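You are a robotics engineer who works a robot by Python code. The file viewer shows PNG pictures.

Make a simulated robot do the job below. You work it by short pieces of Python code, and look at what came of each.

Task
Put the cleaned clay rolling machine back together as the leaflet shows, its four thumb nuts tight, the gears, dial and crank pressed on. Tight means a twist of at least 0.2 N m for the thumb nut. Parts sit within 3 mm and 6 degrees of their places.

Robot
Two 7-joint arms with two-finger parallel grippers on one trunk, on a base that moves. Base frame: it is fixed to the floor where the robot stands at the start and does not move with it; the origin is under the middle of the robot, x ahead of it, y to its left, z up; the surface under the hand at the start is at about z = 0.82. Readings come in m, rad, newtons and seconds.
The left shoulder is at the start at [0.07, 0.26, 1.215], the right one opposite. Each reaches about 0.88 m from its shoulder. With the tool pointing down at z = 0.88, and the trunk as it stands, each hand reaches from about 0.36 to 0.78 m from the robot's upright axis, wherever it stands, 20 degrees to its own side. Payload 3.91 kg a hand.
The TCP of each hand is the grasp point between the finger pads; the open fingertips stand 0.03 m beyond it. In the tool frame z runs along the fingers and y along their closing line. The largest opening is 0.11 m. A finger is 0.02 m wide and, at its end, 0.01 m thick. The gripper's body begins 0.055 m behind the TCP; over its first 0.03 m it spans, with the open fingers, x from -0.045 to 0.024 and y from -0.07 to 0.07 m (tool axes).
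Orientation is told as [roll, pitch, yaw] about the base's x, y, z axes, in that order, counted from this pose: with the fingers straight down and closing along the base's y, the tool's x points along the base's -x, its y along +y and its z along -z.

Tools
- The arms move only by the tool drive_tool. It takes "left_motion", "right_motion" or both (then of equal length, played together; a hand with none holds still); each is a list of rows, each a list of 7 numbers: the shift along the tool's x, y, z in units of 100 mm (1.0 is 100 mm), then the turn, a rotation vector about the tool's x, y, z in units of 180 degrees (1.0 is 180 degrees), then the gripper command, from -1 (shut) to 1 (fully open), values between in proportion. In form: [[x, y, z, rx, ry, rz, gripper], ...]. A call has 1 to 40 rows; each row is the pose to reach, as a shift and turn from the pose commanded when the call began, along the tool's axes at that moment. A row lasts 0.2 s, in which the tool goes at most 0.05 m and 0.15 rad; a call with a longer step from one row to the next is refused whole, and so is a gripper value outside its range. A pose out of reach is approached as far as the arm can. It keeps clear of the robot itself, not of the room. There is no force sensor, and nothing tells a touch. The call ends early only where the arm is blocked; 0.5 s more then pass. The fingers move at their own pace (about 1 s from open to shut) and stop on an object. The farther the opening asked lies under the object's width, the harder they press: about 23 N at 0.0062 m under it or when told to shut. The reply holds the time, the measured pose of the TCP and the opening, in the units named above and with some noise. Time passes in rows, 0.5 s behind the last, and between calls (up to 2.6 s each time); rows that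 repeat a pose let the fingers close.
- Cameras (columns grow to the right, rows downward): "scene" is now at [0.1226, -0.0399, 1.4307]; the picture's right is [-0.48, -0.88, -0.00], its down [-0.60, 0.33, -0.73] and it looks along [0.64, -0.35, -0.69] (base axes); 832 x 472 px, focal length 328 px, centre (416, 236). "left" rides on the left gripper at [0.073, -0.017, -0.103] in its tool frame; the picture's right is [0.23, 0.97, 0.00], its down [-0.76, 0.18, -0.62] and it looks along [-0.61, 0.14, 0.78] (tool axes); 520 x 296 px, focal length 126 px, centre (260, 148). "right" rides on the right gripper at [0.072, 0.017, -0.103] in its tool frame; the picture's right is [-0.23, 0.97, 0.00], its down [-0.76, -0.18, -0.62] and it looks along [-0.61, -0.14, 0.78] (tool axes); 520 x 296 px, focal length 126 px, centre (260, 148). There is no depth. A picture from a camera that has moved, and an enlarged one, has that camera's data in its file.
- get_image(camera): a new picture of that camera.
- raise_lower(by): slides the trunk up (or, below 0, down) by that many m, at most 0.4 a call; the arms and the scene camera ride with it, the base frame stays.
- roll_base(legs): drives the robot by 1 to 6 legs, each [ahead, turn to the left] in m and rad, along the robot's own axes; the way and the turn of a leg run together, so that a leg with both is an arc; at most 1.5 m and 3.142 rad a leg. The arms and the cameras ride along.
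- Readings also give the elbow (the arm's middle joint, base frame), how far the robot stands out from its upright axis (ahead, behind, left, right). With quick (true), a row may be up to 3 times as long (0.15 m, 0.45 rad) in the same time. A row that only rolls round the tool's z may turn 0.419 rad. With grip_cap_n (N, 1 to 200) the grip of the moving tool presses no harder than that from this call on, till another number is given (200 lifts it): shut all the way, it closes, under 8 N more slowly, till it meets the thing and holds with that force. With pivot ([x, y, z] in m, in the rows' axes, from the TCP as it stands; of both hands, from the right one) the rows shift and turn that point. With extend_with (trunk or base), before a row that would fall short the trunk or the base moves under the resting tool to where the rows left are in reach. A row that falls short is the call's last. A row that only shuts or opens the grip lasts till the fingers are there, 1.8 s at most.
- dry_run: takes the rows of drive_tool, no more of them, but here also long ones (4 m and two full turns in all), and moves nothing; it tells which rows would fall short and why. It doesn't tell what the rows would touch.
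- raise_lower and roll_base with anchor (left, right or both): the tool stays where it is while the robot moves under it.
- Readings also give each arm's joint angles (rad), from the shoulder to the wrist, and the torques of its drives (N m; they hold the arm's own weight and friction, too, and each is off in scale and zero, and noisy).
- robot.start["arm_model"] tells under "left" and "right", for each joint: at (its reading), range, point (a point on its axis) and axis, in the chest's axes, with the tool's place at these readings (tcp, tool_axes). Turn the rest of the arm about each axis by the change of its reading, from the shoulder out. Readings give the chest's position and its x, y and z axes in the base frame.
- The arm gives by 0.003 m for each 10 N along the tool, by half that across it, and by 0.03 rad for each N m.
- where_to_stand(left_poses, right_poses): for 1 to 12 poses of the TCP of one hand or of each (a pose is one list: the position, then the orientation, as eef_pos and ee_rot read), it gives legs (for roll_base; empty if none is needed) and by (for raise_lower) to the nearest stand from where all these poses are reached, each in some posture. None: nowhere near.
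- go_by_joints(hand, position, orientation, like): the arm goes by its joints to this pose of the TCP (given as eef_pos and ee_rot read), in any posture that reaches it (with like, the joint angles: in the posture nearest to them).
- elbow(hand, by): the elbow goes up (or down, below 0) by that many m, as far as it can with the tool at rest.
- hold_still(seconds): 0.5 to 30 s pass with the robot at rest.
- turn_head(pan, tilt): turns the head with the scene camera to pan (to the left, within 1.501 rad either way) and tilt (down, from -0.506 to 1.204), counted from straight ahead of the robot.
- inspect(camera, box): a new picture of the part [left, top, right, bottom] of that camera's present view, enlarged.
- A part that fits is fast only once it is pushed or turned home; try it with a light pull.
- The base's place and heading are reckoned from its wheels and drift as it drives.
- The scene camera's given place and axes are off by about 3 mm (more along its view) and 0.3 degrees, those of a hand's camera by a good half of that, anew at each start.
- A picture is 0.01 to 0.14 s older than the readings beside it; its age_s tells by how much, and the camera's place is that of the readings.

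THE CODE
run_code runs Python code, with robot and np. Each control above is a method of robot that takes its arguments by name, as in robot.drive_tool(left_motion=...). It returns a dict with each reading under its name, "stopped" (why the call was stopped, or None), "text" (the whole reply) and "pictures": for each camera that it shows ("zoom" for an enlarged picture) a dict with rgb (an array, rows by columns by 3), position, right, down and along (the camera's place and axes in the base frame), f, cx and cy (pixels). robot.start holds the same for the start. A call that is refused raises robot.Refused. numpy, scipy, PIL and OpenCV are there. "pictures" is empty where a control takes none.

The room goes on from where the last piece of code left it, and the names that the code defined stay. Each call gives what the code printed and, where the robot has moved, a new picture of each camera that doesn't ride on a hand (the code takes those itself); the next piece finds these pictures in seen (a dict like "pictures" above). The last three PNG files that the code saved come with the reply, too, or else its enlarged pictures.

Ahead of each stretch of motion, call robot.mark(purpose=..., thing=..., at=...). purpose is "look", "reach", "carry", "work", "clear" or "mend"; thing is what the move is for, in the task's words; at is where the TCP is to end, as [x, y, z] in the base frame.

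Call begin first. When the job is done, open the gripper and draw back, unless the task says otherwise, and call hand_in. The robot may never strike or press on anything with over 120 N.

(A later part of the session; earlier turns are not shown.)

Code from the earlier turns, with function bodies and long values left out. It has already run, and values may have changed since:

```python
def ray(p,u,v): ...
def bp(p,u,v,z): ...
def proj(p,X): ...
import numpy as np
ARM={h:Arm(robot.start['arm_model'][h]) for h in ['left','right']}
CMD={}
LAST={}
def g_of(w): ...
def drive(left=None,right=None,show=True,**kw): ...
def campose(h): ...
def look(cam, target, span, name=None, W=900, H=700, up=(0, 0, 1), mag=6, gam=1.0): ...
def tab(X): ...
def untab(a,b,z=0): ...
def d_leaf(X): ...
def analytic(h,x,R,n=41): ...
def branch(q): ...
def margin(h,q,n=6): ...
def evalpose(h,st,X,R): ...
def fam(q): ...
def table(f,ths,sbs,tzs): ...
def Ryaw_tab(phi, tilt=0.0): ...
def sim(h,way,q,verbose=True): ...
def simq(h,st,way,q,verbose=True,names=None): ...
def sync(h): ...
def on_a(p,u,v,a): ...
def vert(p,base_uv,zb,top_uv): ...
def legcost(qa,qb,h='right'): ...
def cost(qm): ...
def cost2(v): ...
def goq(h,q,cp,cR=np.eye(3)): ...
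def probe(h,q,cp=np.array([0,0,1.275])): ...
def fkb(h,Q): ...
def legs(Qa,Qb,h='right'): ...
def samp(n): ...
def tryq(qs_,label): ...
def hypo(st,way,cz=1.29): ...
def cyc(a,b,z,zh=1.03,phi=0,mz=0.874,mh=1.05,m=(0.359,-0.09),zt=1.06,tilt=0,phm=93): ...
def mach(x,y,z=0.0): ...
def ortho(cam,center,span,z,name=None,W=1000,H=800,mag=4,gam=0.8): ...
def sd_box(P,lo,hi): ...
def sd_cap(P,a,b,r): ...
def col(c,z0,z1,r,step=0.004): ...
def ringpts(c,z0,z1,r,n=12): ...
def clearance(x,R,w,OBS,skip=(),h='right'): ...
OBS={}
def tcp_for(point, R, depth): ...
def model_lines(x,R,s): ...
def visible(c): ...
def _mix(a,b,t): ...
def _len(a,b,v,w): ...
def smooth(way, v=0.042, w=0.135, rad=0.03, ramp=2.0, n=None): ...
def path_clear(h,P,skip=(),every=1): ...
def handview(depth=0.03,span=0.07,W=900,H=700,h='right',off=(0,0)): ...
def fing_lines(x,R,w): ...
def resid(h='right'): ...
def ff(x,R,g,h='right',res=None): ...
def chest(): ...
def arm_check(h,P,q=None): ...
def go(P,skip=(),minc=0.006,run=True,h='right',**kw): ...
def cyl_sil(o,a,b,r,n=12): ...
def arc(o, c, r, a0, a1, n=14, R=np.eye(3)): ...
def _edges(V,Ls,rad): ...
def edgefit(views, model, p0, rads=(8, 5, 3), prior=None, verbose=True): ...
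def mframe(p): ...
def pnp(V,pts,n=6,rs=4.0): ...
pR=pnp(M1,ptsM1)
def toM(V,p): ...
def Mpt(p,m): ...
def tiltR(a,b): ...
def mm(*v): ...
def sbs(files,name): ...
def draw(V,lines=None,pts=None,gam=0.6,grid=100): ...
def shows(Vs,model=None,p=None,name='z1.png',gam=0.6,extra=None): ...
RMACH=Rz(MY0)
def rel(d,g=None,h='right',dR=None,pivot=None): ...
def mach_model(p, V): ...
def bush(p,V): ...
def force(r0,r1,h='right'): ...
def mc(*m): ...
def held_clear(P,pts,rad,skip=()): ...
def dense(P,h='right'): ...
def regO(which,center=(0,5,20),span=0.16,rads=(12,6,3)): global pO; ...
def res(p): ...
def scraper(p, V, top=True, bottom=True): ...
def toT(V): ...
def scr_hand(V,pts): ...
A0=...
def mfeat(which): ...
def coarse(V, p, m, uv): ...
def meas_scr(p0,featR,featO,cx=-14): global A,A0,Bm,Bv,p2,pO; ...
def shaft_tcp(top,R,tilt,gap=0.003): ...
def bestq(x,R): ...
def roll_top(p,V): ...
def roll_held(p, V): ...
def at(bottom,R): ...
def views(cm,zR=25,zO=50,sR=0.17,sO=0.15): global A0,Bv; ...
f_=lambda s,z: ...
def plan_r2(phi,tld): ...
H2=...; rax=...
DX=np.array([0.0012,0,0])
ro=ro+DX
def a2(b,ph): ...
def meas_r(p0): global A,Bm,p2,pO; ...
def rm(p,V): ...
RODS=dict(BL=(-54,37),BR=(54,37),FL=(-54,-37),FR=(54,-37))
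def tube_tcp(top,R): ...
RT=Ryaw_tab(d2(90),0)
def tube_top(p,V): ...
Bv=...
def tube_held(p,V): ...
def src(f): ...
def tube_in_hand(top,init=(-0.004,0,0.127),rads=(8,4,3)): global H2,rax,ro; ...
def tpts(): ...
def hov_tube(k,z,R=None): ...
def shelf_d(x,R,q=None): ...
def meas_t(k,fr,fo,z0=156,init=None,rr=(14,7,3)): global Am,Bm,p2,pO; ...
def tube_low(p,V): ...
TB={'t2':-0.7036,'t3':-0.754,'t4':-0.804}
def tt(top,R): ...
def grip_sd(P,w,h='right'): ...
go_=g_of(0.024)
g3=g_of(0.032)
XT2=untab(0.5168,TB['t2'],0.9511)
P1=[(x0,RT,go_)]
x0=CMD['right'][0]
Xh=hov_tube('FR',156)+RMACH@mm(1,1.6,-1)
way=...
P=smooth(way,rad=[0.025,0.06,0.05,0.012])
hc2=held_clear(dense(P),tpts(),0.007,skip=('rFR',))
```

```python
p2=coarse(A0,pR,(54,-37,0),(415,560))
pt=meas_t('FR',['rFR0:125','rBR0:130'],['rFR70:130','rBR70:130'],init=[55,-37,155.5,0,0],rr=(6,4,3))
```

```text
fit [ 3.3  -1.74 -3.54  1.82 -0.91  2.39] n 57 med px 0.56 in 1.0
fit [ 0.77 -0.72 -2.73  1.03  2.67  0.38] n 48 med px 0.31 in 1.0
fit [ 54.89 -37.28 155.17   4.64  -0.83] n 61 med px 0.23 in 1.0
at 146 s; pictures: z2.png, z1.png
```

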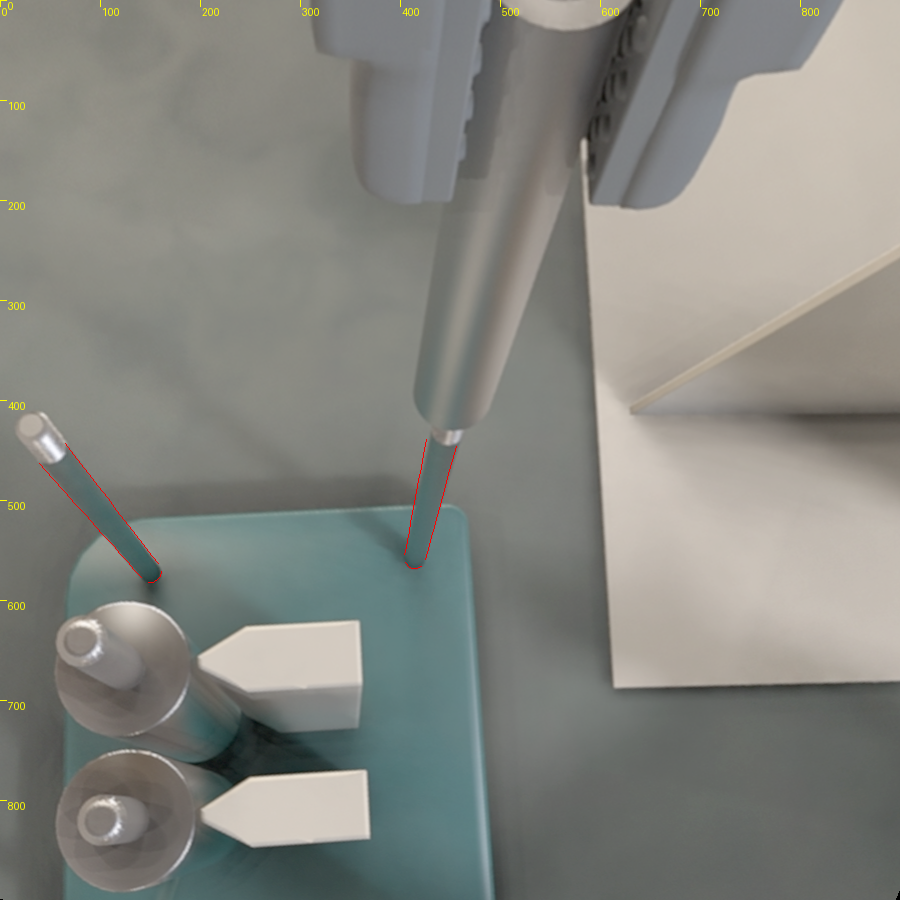

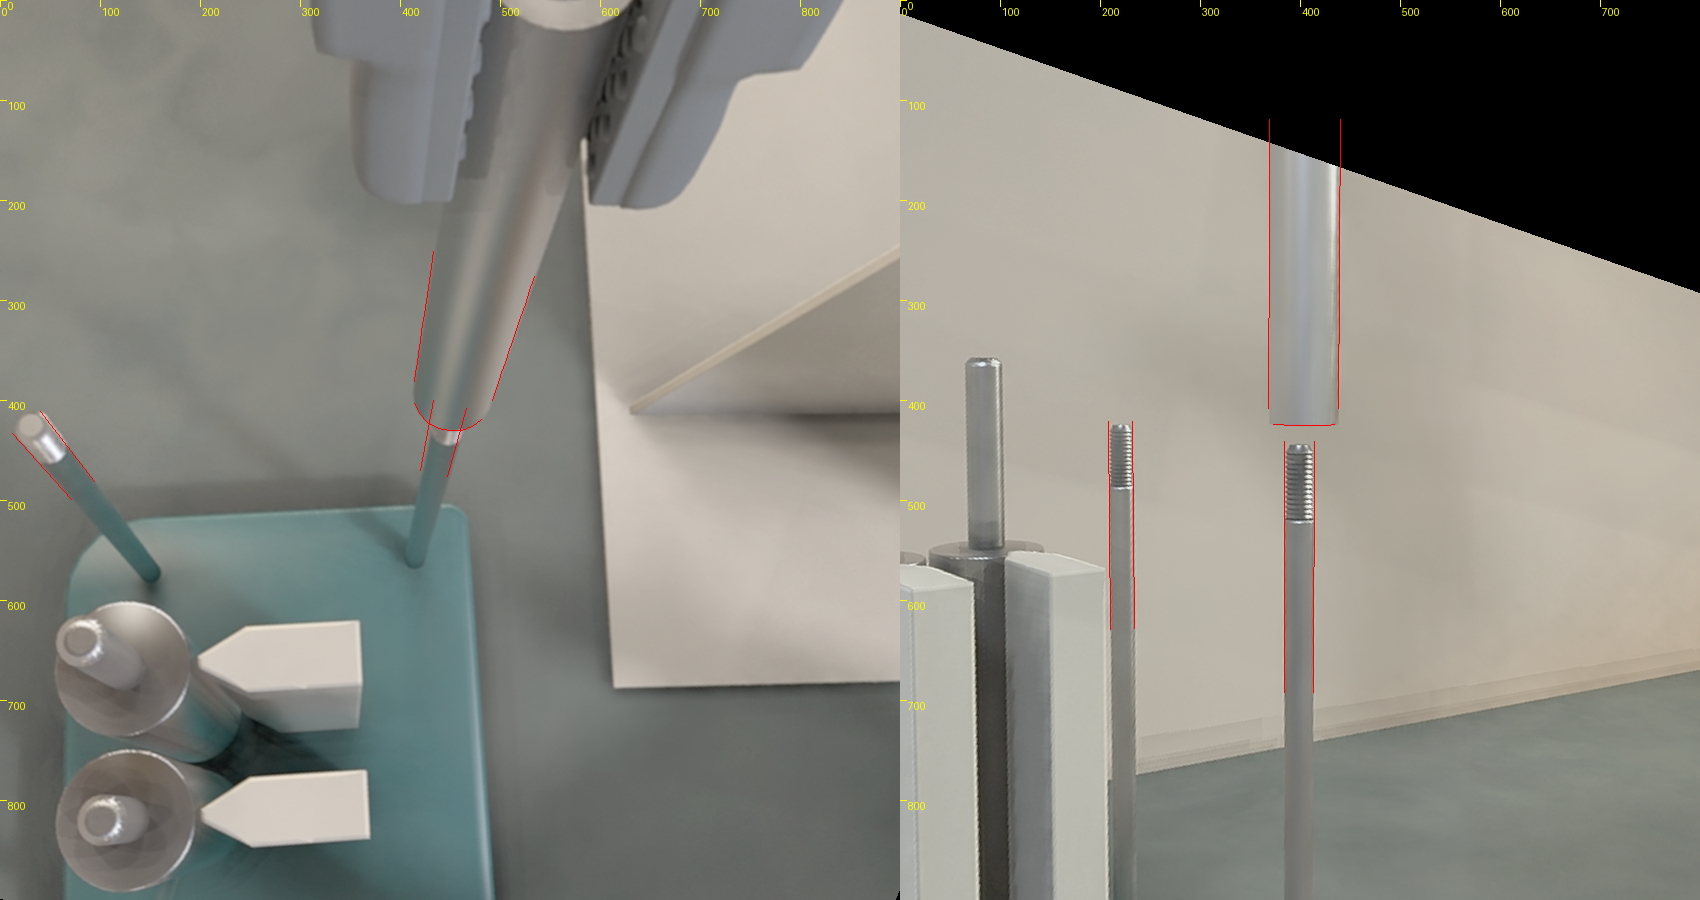

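```python
def down_rod(dx,dy,z):
    P=[rel([dx,dy,-1]),rel([dx,dy,-4.5]),rel([dx,dy,-9]),rel([dx,dy,-16]),rel([dx,dy,-28])]
    for u in np.linspace(28,z-16,7)[1:]: P.append(rel([dx,dy,-u]))
    return P+[rel([dx,dy,-(z-6)]),rel([dx,dy,-(z-1.5)]),rel([dx,dy,-(z+1)])]
r0=dict(LAST)
r=go(down_rod(-0.9,0.2,155.2),skip=('rFR',)); print(force(r0,r))
views(RODS['FR'],zR=100,zO=70,sR=0.16,sO=0.17); shows([A0,Bv])
```

```text
14 rows (0.0219, 'roR', 'body', 13) {'q': array([ 1.84, -0.28,  2.22,  1.6 ,  0.99,  0.24, -0.36]), 'err': np.float64(0.0), 'leaf': np.float64(0.067), 'shelf': np.float64(0.048), 'marg': np.float64(0.11)} every row is in reach
right t 149.3 cmd [ 0.6582 -0.0517  0.9629] read-cmd [0.7505 2.4226 0.9867] cam-cmd [-1.095   3.0798  1.0084] rot mrad [ 0.3 -2.   2.3] w 0.0131
   q [ 1.84  -0.281  2.217  1.599  0.993  0.243 -0.356] tau [23.24 -0.74 -6.61 -1.36 -0.01 -0.4   0.03] chest [0.0198, -0.2056, 1.2639]
(array([ 0.5, -0.1,  1.6]), array([0.13, 0.18, 0.02]))
at 149 s; pictures: scene, z1.png
```

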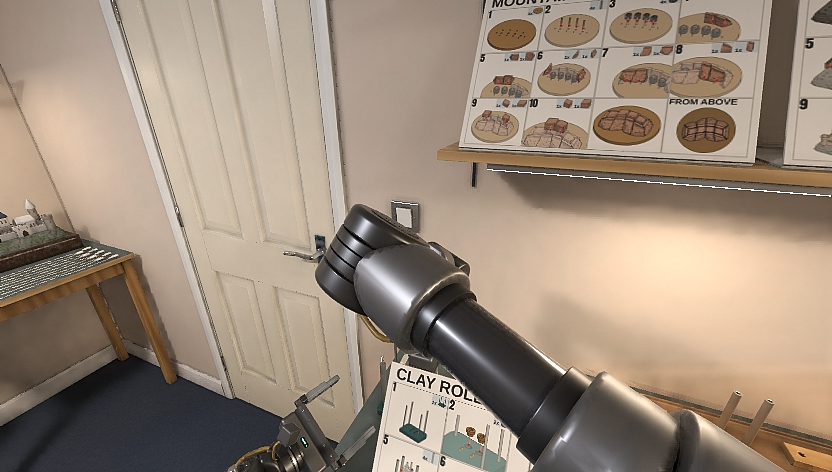

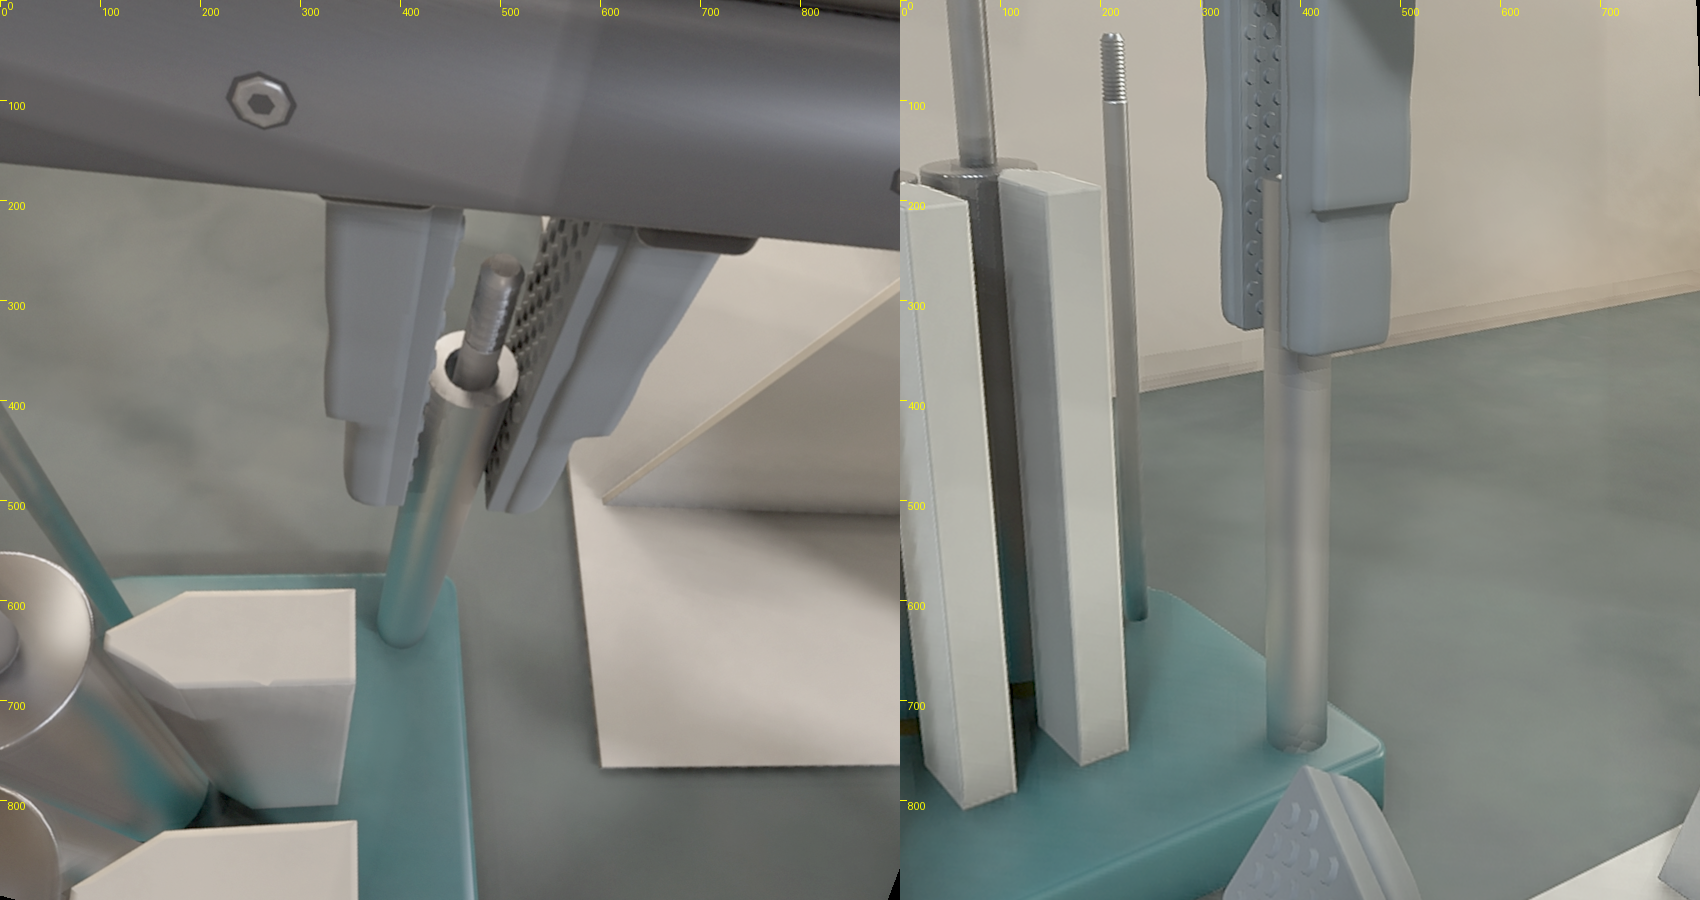

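```python
OBS['uFR']=ringpts(mc(54,-37,0),0.8365,0.9635,0.007)
TB={'t3':-0.7527,'t4':-0.8027}
def tt(top,R): return tcp_for(np.array(top)-[0,0,0.011],R,0.018)
RL=Ryaw_tab(0,np.radians(-15)); RLm=Ryaw_tab(np.radians(3.6),np.radians(-15))
for k in ('BL','BR'):
    hi=tt(mc(*RODS[k],158+127),RLm); lo=tt(mc(*RODS[k],127),RLm); print(k,bestq(hi,RLm),shelf_d(hi,RLm)[0],clearance(lo,RLm,0.021,OBS,skip=('r'+k,)))
XT3=tt(untab(0.517,TB['t3'],0.951),RL); x0=CMD['right'][0]
Rmid=Ryaw_tab(np.radians(60),np.radians(-5)); Rm2=Ryaw_tab(np.radians(15),np.radians(-13))
way=[(x0,RT,go_),(x0+[0,0,0.09],RT,go_),(untab(0.34,-0.36,1.05),Rmid,g3),(untab(0.42,-0.62,1.03),Rm2,g3),(XT3+[0,0,0.05],RL,g3),(XT3,RL,g3)]
P=smooth(way,rad=[0.025,0.06,0.06,0.022])
print(path_clear('right',dense(P),skip=('uFR','rFR','t3')))
go(P,skip=('uFR','rFR','t3'),run=False)
```

```text
BL (np.float64(0.16), array([ 2.09, -0.24,  2.38,  1.21,  0.77,  0.66,  1.32])) 0.051 (0.0022, 'roL', 'finger')
BR (np.float64(0.17), array([ 2.21, -0.23,  2.34,  1.62,  0.68,  0.46,  0.99])) 0.049 (0.0024, 'roR', 'finger')
(0.0098, 't4', 'finger', 96)
21 rows (0.0098, 't4', 'finger', 20) {'q': array([2.07, 1.06, 1.93, 1.24, 0.84, 0.2 , 0.09]), 'err': np.float64(0.0), 'leaf': np.float64(0.073), 'shelf': np.float64(0.019), 'marg': np.float64(0.11)} every row is in reach
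NOT RUN
at 149 s; pictures: scene
```

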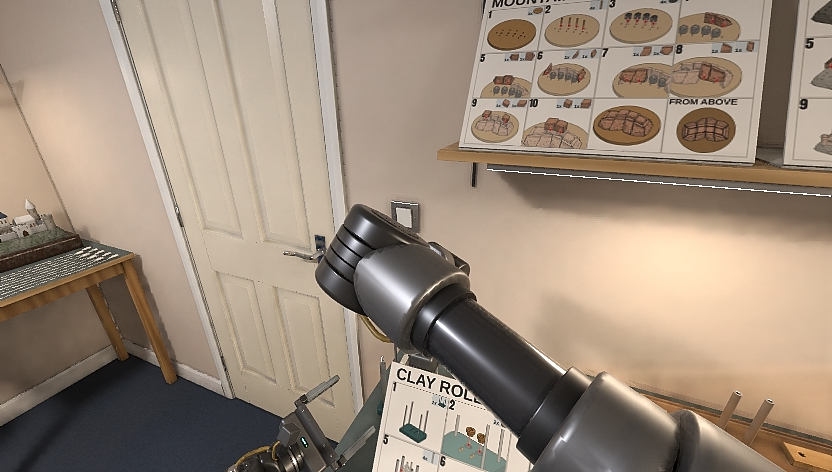

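```python
def tt(top,R): return tcp_for(np.array(top)-[0,0,0.009],R,0.0195)
RLk={'BL':Ryaw_tab(np.radians(-10),np.radians(-15)),'BR':Ryaw_tab(np.radians(16),np.radians(-15))}
for k,R in RLk.items():
    hi=tt(mc(*RODS[k],158+127),R); lo=tt(mc(*RODS[k],127),R); print(k,bestq(hi,R),shelf_d(hi,R)[0],clearance(lo,R,0.021,OBS,skip=('r'+k,)))
XT3=tt(untab(0.517,TB['t3'],0.951),RL)
way=[(x0,RT,go_),(x0+[0,0,0.09],RT,go_),(untab(0.34,-0.36,1.05),Rmid,g3),(untab(0.42,-0.62,1.025),Rm2,g3),(XT3+[0,0,0.045],RL,g3),(XT3,RL,g3)]
P=smooth(way,rad=[0.025,0.06,0.06,0.02])
print(path_clear('right',dense(P),skip=('uFR','rFR')))
robot.mark(purpose='clear',thing='spacer tube',at=[float(v) for v in x0+[0,0,0.09]])
drive(right=[way[0]],show=False)
robot.mark(purpose='reach',thing='spacer tube',at=[float(v) for v in XT3])
r=go(P,skip=('uFR','rFR','t3'))
def tube_in_hand2(top,rads=(10,5,3),init=None):
    global ro,rax,H2
    H2=look('right',top-[0,0,0.02],0.09,W=800,H=900,up=[0,0,1]); H2['x'],H2['R'],_=campose('right')
    c0=H2['x']+H2['R']@(CMD['right'][1].T@(top-[0,0,0.127]-CMD['right'][0])-DX)
    p=edgefit([H2],tube_held,init or [*(c0*1e3),0,0],rads=rads,prior=[3,3,1,6,6]); shows([H2],tube_held,p)
    ro=H2['R'].T@(mm(*p[:3])-H2['x'])+DX; rax=H2['R'].T@tiltR(p[3],p[4])[:,2]; print(ro*1e3,rax,'nominal',CMD['right'][1].T@(top-[0,0,0.127]-CMD['right'][0])*1e3)
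tube_in_hand2(untab(0.517,TB['t3'],0.951))
```

```text
BL (np.float64(0.17), array([ 2.07, -0.23,  2.39,  1.14,  0.77,  0.76,  1.59])) 0.052 (0.0072, 'roL', 'finger')
BR (np.float64(0.19), array([ 2.24, -0.21,  2.36,  1.65,  0.68,  0.42,  0.75])) 0.047 (0.0071, 'roR', 'finger')
(0.0062, 't3', 'tip', 105)
20 rows (0.0109, 't4', 'finger', 19) {'q': array([2.07, 1.05, 1.91, 1.25, 0.85, 0.2 , 0.09]), 'err': np.float64(0.0), 'leaf': np.float64(0.074), 'shelf': np.float64(0.02), 'marg': np.float64(0.11)} every row is in reach
right t 154.2 cmd [ 0.7696 -0.6677  0.9608] read-cmd [-0.6136  3.5116  0.5644] cam-cmd [1.1183 2.195  1.6517] rot mrad [-1.2 -4.  -0.2] w 0.0314
   q [2.065 1.044 1.916 1.255 0.848 0.19  0.093] tau [  6.71 -12.5   -5.22  -2.83   0.03  -0.44  -0.03] chest [0.0195, -0.2075, 1.2656]
fit [ 775.8  -665.14  824.95    0.53    1.97] n 45 med px 0.33 in 1.0
[-30.1798  -1.231  134.0018] [ 0.2648  0.0008 -0.9643] nominal [-30.5406  -0.     133.4792]
at 154 s; pictures: scene, z1.png
```

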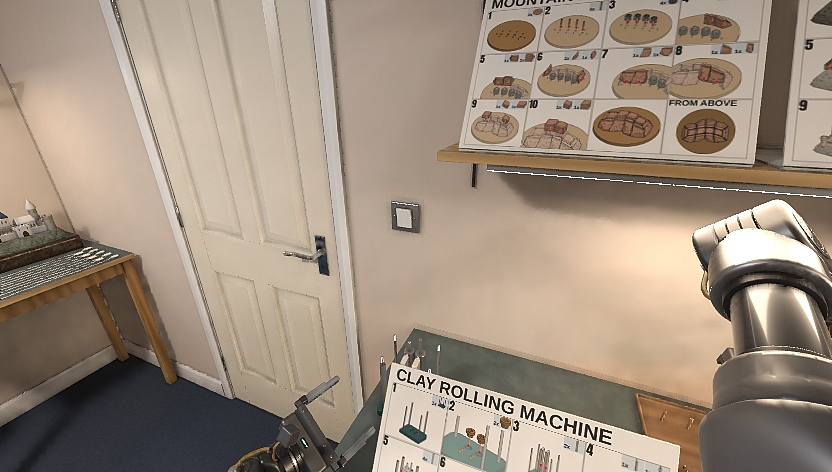

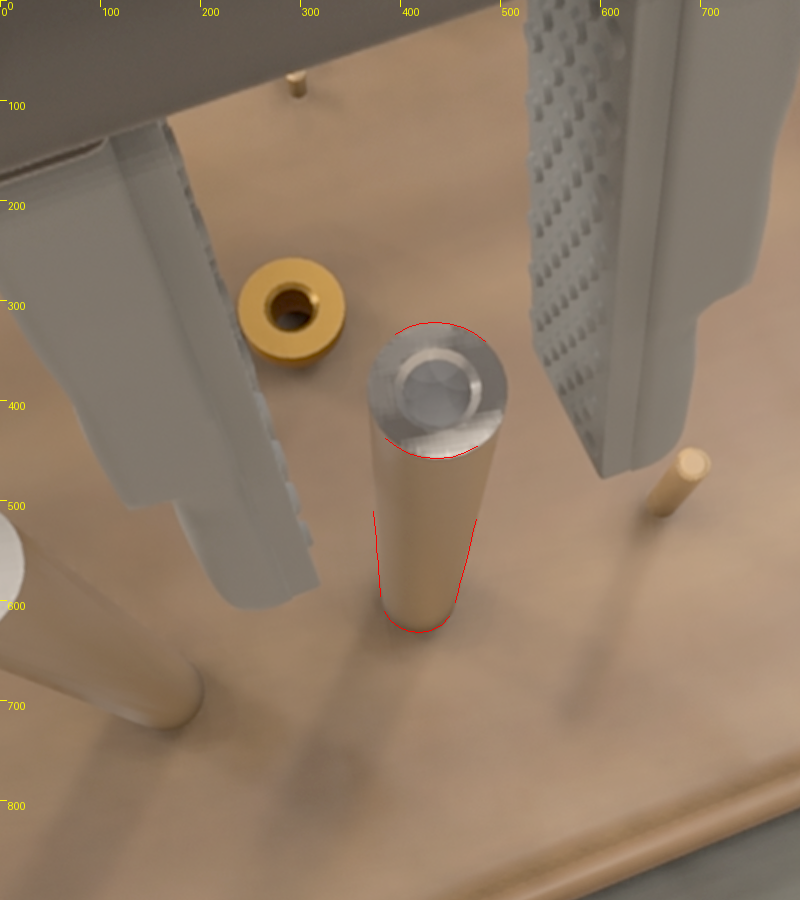

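```python
Xb=bp(H2,660,505,0.8245) if False else None
x0=CMD['right'][0]-RL[:,1]*0.001
drive(right=[(x0,RL,g_of(0.026)),(x0,RL,-1)],show=False); print(LAST['right_gripper_width'])
tube_in_hand2(untab(0.517,TB['t3'],0.951)-RL[:,1]*0.001)
o,d=ray(H2,660,505); B_=o+d*(0.8245-o[2])/d[2]; o,d=ray(H2,692,463); t_=np.linalg.norm((B_-o)[:2])/np.linalg.norm(d[:2]); print('pin',tab(B_),o[2]+d[2]*t_-0.8245)
```

```text
0.0128
fit [ 775.33 -665.57  825.46   -1.4     1.8 ] n 43 med px 0.27 in 1.0
[-30.8741  -0.2153 133.644 ] [ 0.265   0.0007 -0.9643] nominal [-30.5406  -0.     133.4792]
pin [ 0.5175 -0.699   0.8245] 0.03083243439193284
at 155 s; pictures: scene, z1.png
```

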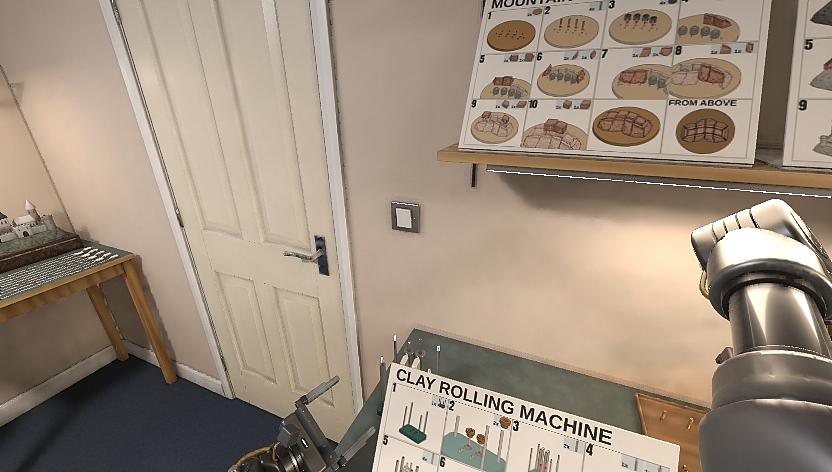

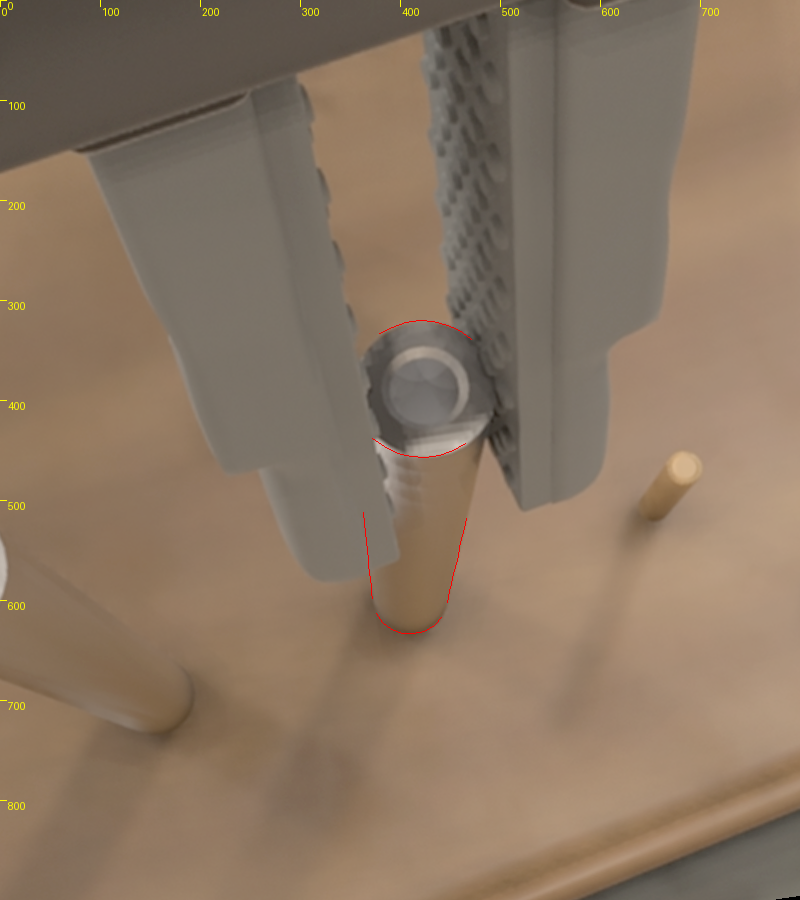

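```python
OBS.pop('t3'); x0=CMD['right'][0]
def tpts(): return [ro+rax*z for z in np.arange(0,0.125,0.006)]
R=RLk['BL']; Xh=hov_tube('BL',157,R)
way=[CMD['right'],(x0+[0,0,0.062],RL,-1),(untab(0.385,-0.52,1.05),RL,-1),(untab(0.385,-0.24,1.147),R,-1),(Xh+[0,0,0.016],R,-1),(Xh,R,-1)]
P=smooth(way,rad=[0.02,0.06,0.05,0.012])
hc2=held_clear(dense(P),tpts(),0.007,skip=('rBL',)); print(hc2)
go(P,run=False)
```

```text
(0.0048, 'roR', 106)
22 rows (0.0219, 'wall', 'cam', 0) {'q': array([ 2.05, -0.24,  2.35,  1.13,  0.83,  0.74,  1.62]), 'err': np.float64(0.0), 'leaf': np.float64(0.146), 'shelf': np.float64(0.013), 'marg': np.float64(0.12)} every row is in reach
NOT RUN
at 155 s; pictures: scene
```

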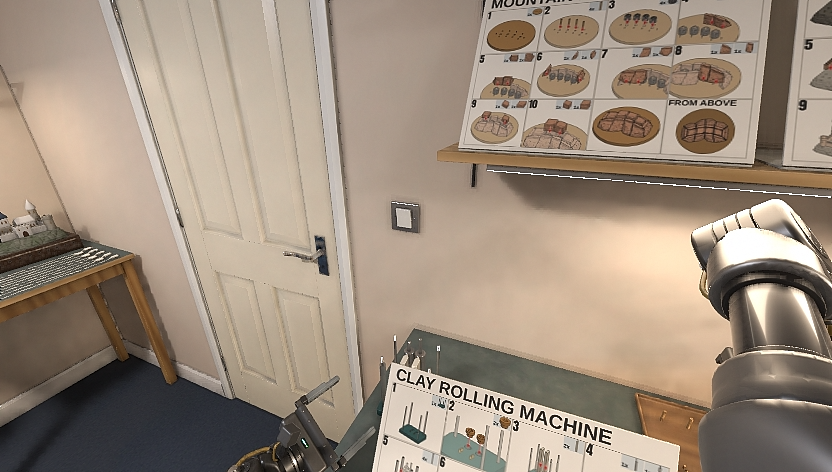

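```python
def rows_shelf(P):
    cp,cR=chest(); q=np.array(LAST['right_joint angles']); out=[]
    for x,R,g in P:
        q,e=ARM['right'].ik(cR.T@(x-cp),cR.T@R,q,marg=0); out.append(float(shelf_d(x,R,q)[0]))
    return out
print(rows_shelf(P))
way=[CMD['right'],(x0+[0,0,0.055],RL,-1),(untab(0.375,-0.54,1.035),RL,-1),(untab(0.37,-0.24,1.158),R,-1),(Xh+[0,0,0.024],R,-1),(Xh,R,-1)]
P=smooth(way,rad=[0.014,0.06,0.05,0.015])
print(rows_shelf(P)); print([np.round(tab(p_[0])-tab(x0),3).tolist() for p_ in P[:4]])
hc2=held_clear(dense(P),tpts(),0.007,skip=('rBL',)); print(hc2)
```

```text
[0.033, 0.026, 0.016, 0.013, 0.016, 0.022, 0.032, 0.043, 0.051, 0.052, 0.048, 0.044, 0.042, 0.041, 0.037, 0.034, 0.034, 0.037, 0.04, 0.044, 0.048, 0.051]
[0.033, 0.026, 0.018, 0.017, 0.021, 0.029, 0.041, 0.053, 0.062, 0.061, 0.057, 0.054, 0.053, 0.051, 0.046, 0.041, 0.04, 0.04, 0.041, 0.045, 0.048, 0.051]
[[0.0, 0.0, 0.01], [-0.0, 0.0, 0.042], [-0.018, 0.028, 0.058], [-0.041, 0.063, 0.061]]
(0.0076, 'roR', 105)
at 155 s; pictures: none, as the robot has not moved
```

```python
way=[CMD['right'],(x0+[0,0,0.057],RL,-1),(untab(0.375,-0.54,1.035),RL,-1),(untab(0.372,-0.24,1.162),R,-1),(Xh+[0,0,0.028],R,-1),(Xh,R,-1)]
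P=smooth(way,rad=[0.014,0.06,0.05,0.016])
print(held_clear(dense(P),tpts(),0.007,skip=('rBL',)))
robot.mark(purpose='carry',thing='spacer tube',at=[float(v) for v in hov_tube('BL',0,R)])
r=go(P)
views(RODS['BL'],zR=120,zO=150,sR=0.18,sO=0.16); shows([A0,Bv])
```

```text
(0.0114, 'roR', 104)
23 rows (0.022, 'wall', 'cam', 0) {'q': array([ 2.05, -0.24,  2.34,  1.13,  0.83,  0.74,  1.63]), 'err': np.float64(0.0), 'leaf': np.float64(0.13), 'shelf': np.float64(0.017), 'marg': np.float64(0.1)} every row is in reach
right t 160.0 cmd [0.7357 0.0515 1.1306] read-cmd [0.2474 1.6599 1.3804] cam-cmd [0.0148 1.1237 2.3449] rot mrad [ 1.9 -4.8  0.7] w 0.0128
   q [ 2.053 -0.244  2.334  1.124  0.848  0.735  1.641] tau [25.57 -0.5  -5.67 -4.13 -0.51 -0.15  0.03] chest [0.0205, -0.2065, 1.2638]
at 160 s; pictures: scene, z1.png
```

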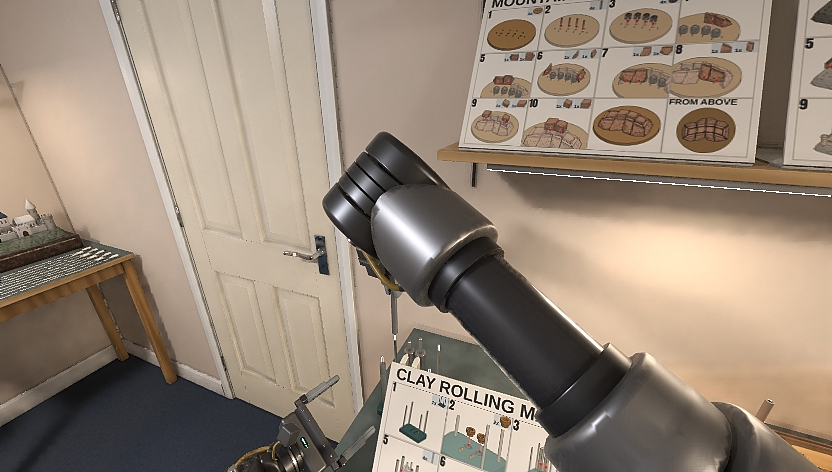

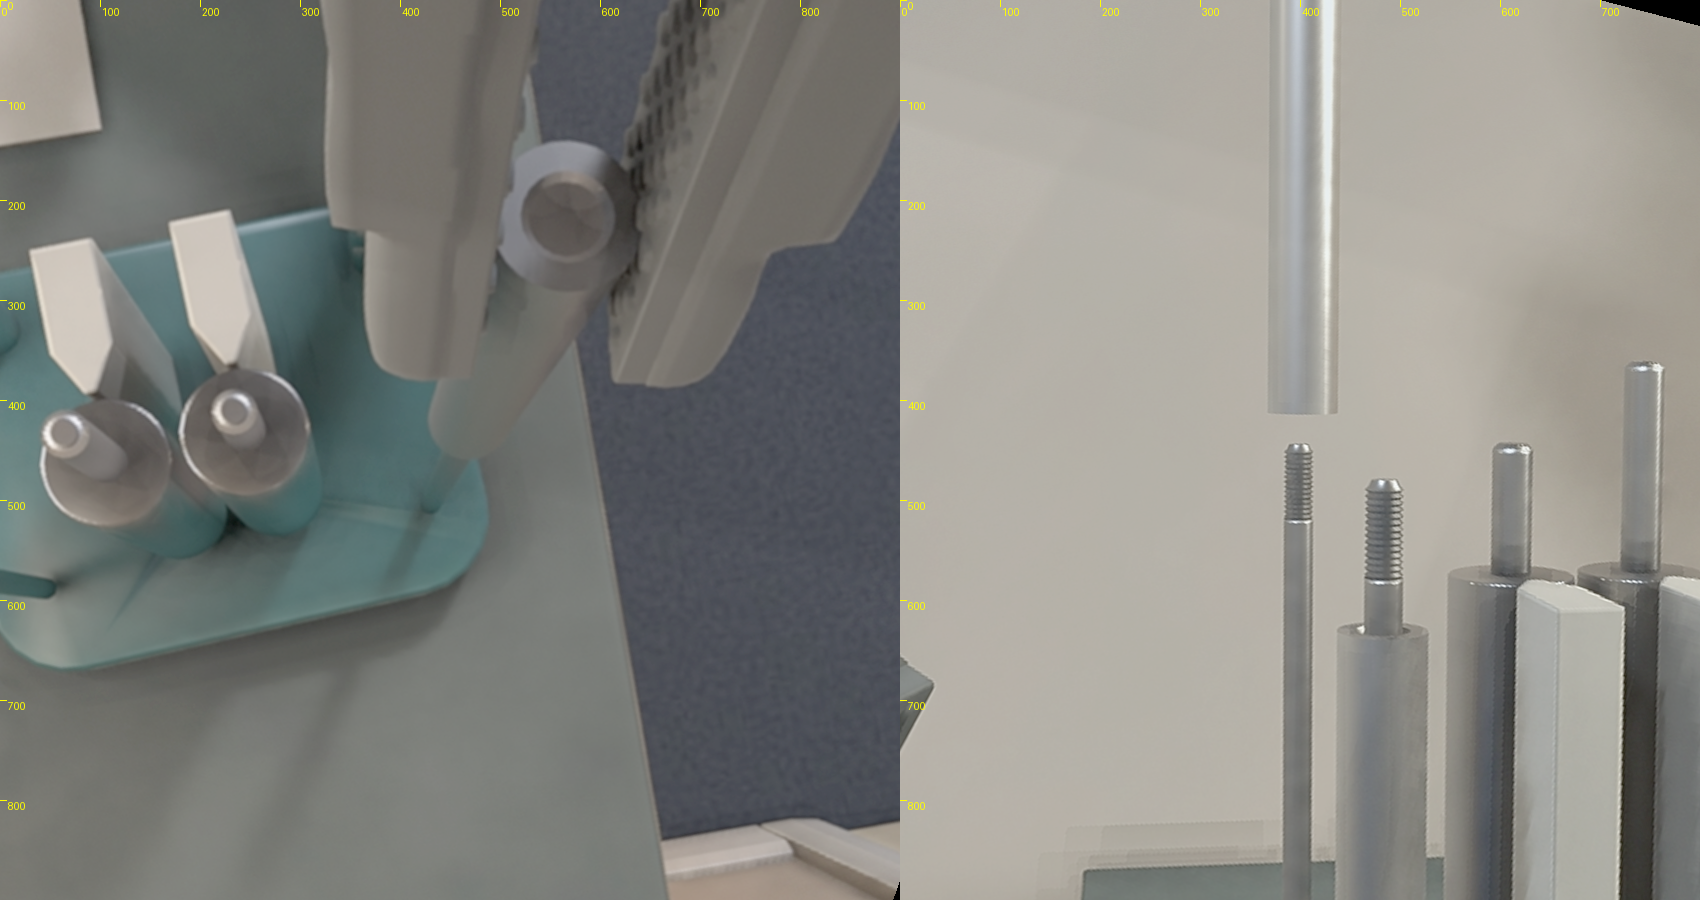

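```python
_mf2=mfeat
def mfeat(which):
    base=_mf2([w for w in which if w[0] not in 'ou'])
    def model(p,V):
        c,R=mframe(p); Ls=base(p,V); o=V['position']
        for w in which:
            if w[0]=='o': Ls.append(arc(o,c+R@mm(-14 if w[1]=='L' else 14,25,126),0.0124,*((0,345,24) if len(w)==2 else [float(k) for k in w[2:].split(':')]+[12]),R))
            if w[0]=='u':
                x_,y=RODS[w[1:3]]; z0,z1=[float(k) for k in w[3:].split(':')]; Ls+=cyl_sil(o,c+R@mm(x_,y,z0),c+R@mm(x_,y,z1),0.007,12)
        return Ls
    return model
A0=look('right',Mpt(pR,(-10,30,100)),0.20,W=1100,H=800,up=-CMD['right'][1][:,0])
p2=coarse(A0,pR,(-54,37,0),proj(A0,(lambda o,d:o+d*0.4)(*ray(look('right',Mpt(pR,(-54,37,120)),0.18,W=900,H=900,up=-CMD['right'][1][:,0]),431,506))[None])[0])
pt=meas_t('BL',['rBL0:70','rBR0:130','oL','oR'],['rBL70:130','uFL90:120'],init=[-53,37,157.5,0,0],rr=(6,4,3))
```

```text
fit [ 2.17  0.4  -3.67  1.82 -0.92  2.42] n 97 med px 0.59 in 1.0
fit [ 2.6  -0.75 -2.73  1.    2.67  0.38] n 48 med px 0.3 in 1.0
fit [-53.1   35.92 157.41   1.33   1.69] n 61 med px 0.19 in 1.0
at 160 s; pictures: z2.png, z1.png
```

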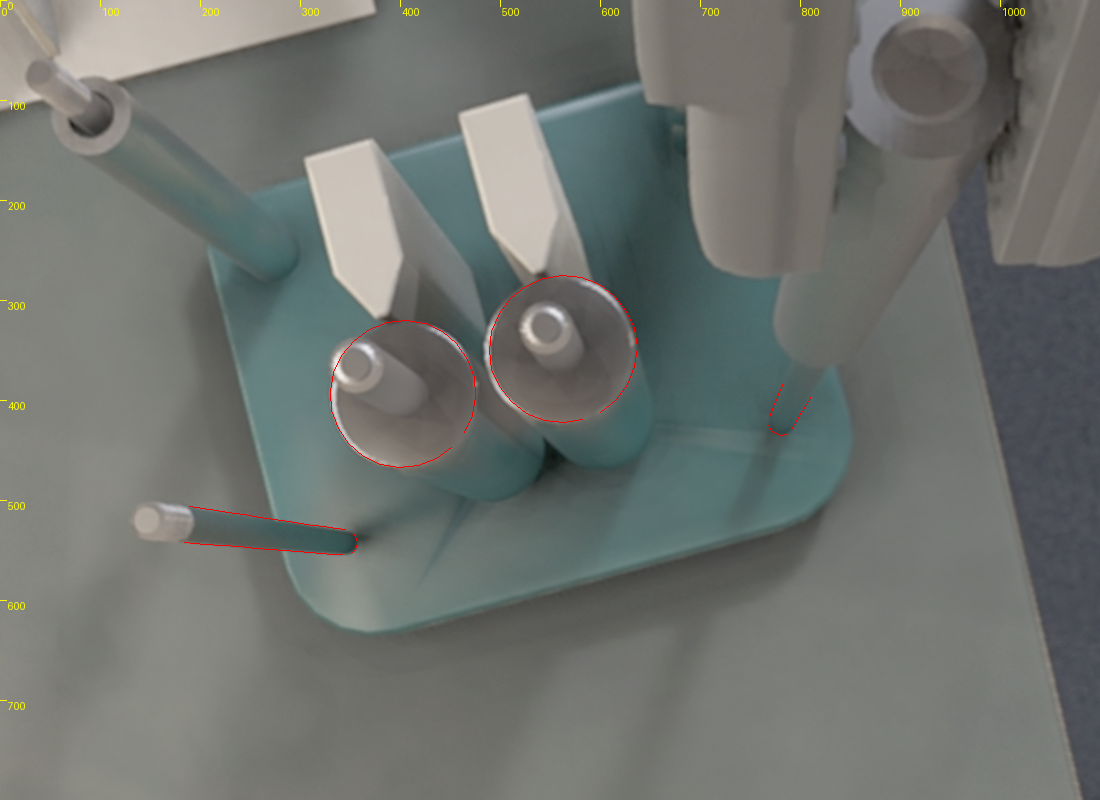

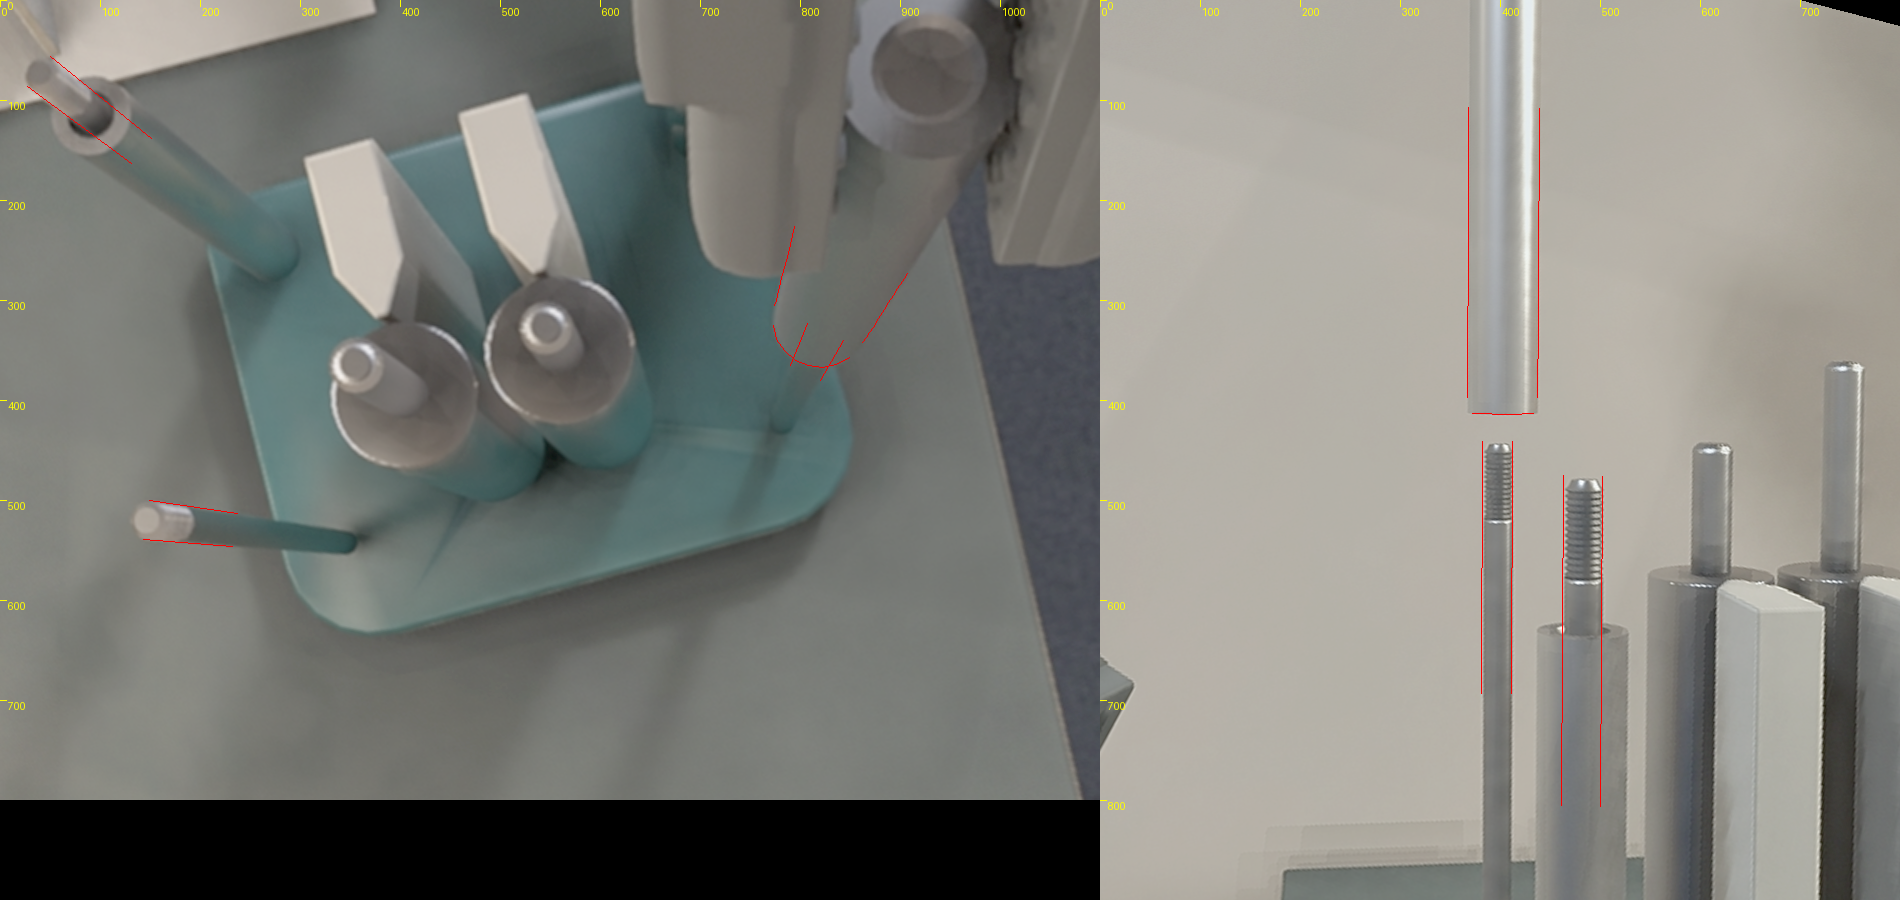

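```python
r0=dict(LAST)
r=go(down_rod(-0.9,1.1,157.6),skip=('rBL',),minc=0.004); print(force(r0,r))
views(RODS['BL'],zR=100,zO=75,sR=0.16,sO=0.17); shows([A0,Bv])
```

```text
14 rows (0.0164, 'roL', 'finger', 13) {'q': array([ 1.78, -0.25,  2.33,  1.1 ,  0.7 ,  0.52,  1.63]), 'err': np.float64(0.0), 'leaf': np.float64(0.105), 'shelf': np.float64(0.05), 'marg': np.float64(0.14)} every row is in reach
right t 162.9 cmd [0.7368 0.0523 0.972 ] read-cmd [-0.3307  3.0649  1.8804] cam-cmd [0.8906 2.4482 2.9289] rot mrad [-1.  -5.6 -1.1] w 0.0128
   q [ 1.765 -0.262  2.292  1.087  0.744  0.51   1.674] tau [25.23  0.37 -5.33 -2.96 -0.52 -0.21  0.1 ] chest [0.0205, -0.206, 1.264]
(array([ 0.9,  0.4, -1. ]), array([-0.05,  0.15, -0.04]))
at 163 s; pictures: scene, z1.png
```

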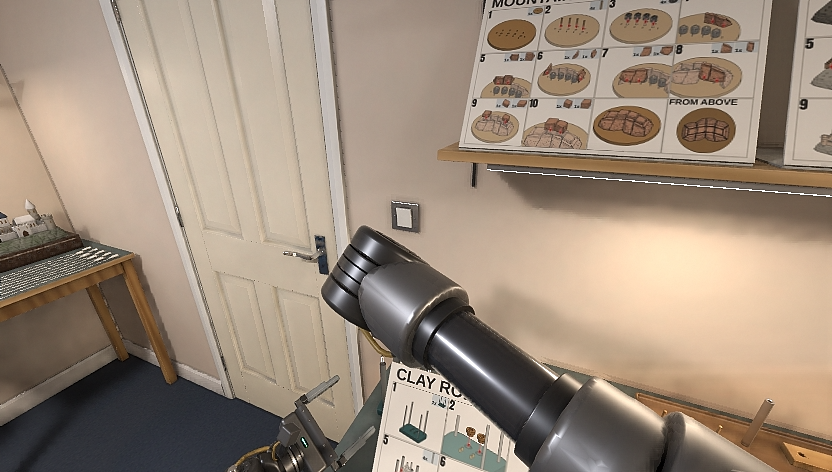

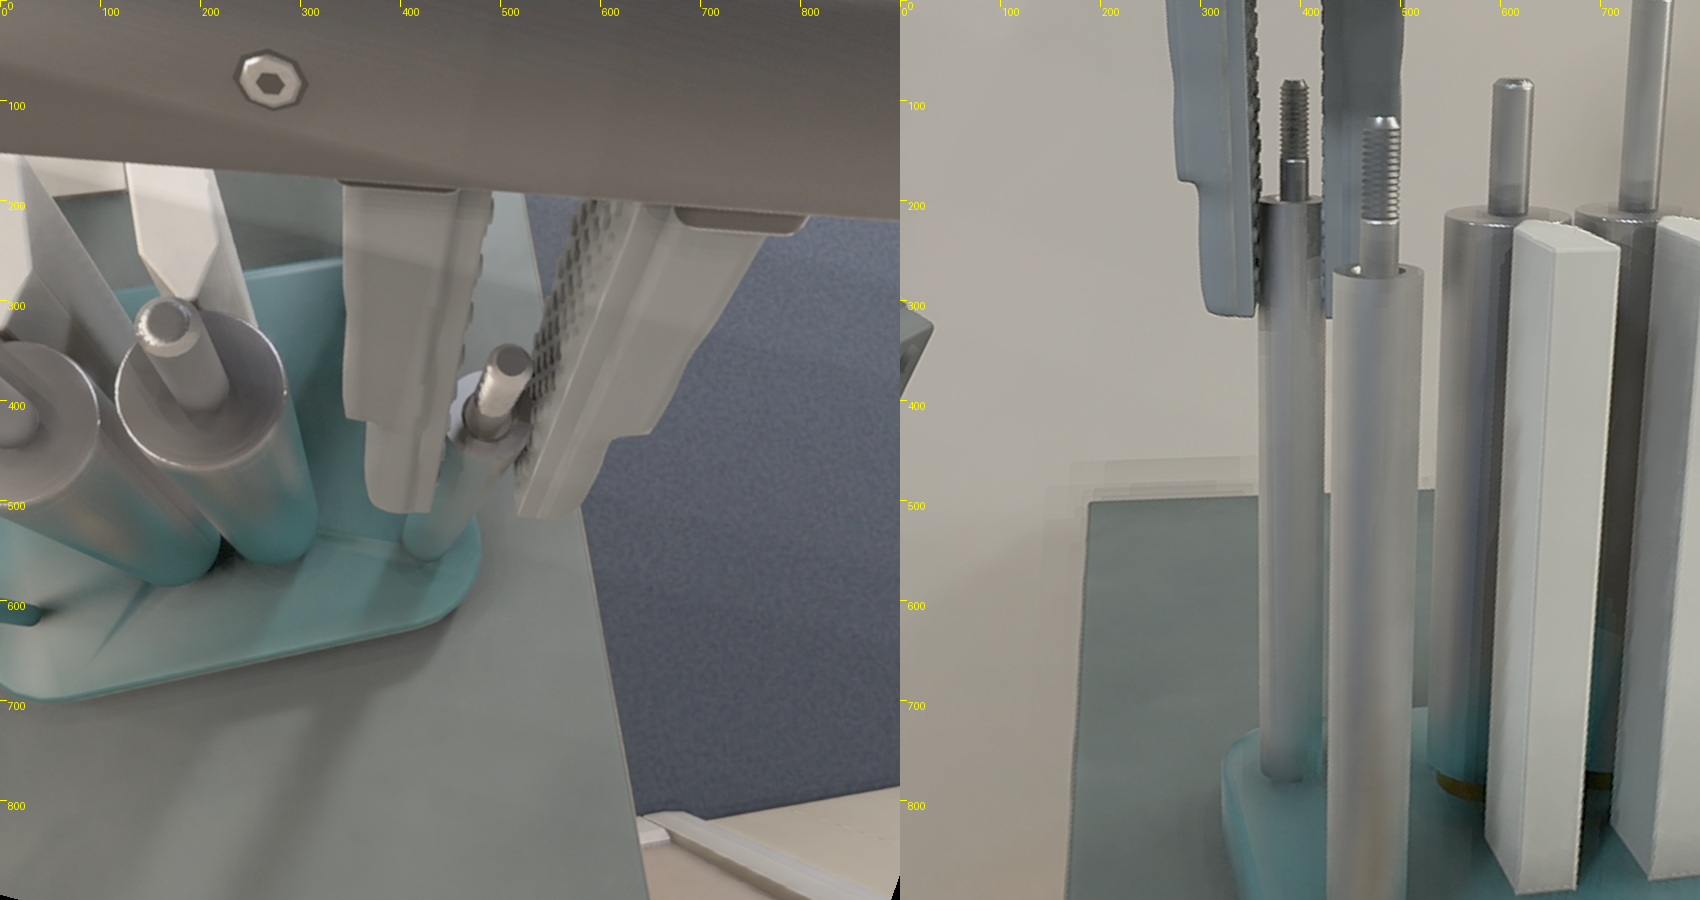

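```python
OBS['uBL']=ringpts(mc(-54,37,0),0.8365,0.9635,0.007)
g2=g_of(0.021); x0,R,_=CMD['right']; top4=untab(0.517,-0.8022,0.951); XT4=tt(top4,RL)
way=[(x0,R,g2),(x0+[0,0,0.085],R,g2),(untab(0.375,-0.36,1.05),RL,g3),(untab(0.43,-0.66,1.02),RL,g3),(XT4+[0,0,0.045],RL,g3),(XT4,RL,g3)]
P=smooth(way,rad=[0.022,0.06,0.06,0.02])
print(path_clear('right',dense(P),skip=('uBL','rBL','t4')),path_clear('right',dense(P)[10:],skip=('uBL','rBL')))
robot.mark(purpose='clear',thing='spacer tube',at=[float(v) for v in x0+[0,0,0.085]])
drive(right=[way[0]],show=False)
robot.mark(purpose='reach',thing='spacer tube',at=[float(v) for v in XT4])
r=go(P,skip=('uBL','rBL','t4'),minc=0.005)
tube_in_hand2(top4)
```

```text
(0.0098, 'roL', 'tip', 1) (0.0071, 't4', 'tip', 116)
24 rows (0.0098, 'roL', 'tip', 0) {'q': array([2.01, 1.17, 1.85, 1.06, 0.97, 0.21, 0.17]), 'err': np.float64(0.0), 'leaf': np.float64(0.11), 'shelf': np.float64(0.02), 'marg': np.float64(0.07)} every row is in reach
right t 169.0 cmd [ 0.762  -0.7166  0.9608] read-cmd [0.7282 1.6182 0.5644] cam-cmd [-0.2588 -0.2562  1.126 ] rot mrad [ 1.6 -1.3 -0.4] w 0.0317
   q [2.002 1.173 1.859 1.056 0.977 0.208 0.171] tau [  4.77 -11.95  -5.17  -2.7    0.07  -0.46   0.01] chest [0.0194, -0.2062, 1.2665]
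fit [ 766.36 -716.64  824.84   -0.65    0.62] n 18 med px 0.54 in 1.0
[-30.023   -0.6992 133.595 ] [ 0.2603 -0.0026 -0.9655] nominal [-30.5406  -0.     133.4792]
at 169 s; pictures: scene, z1.png
```

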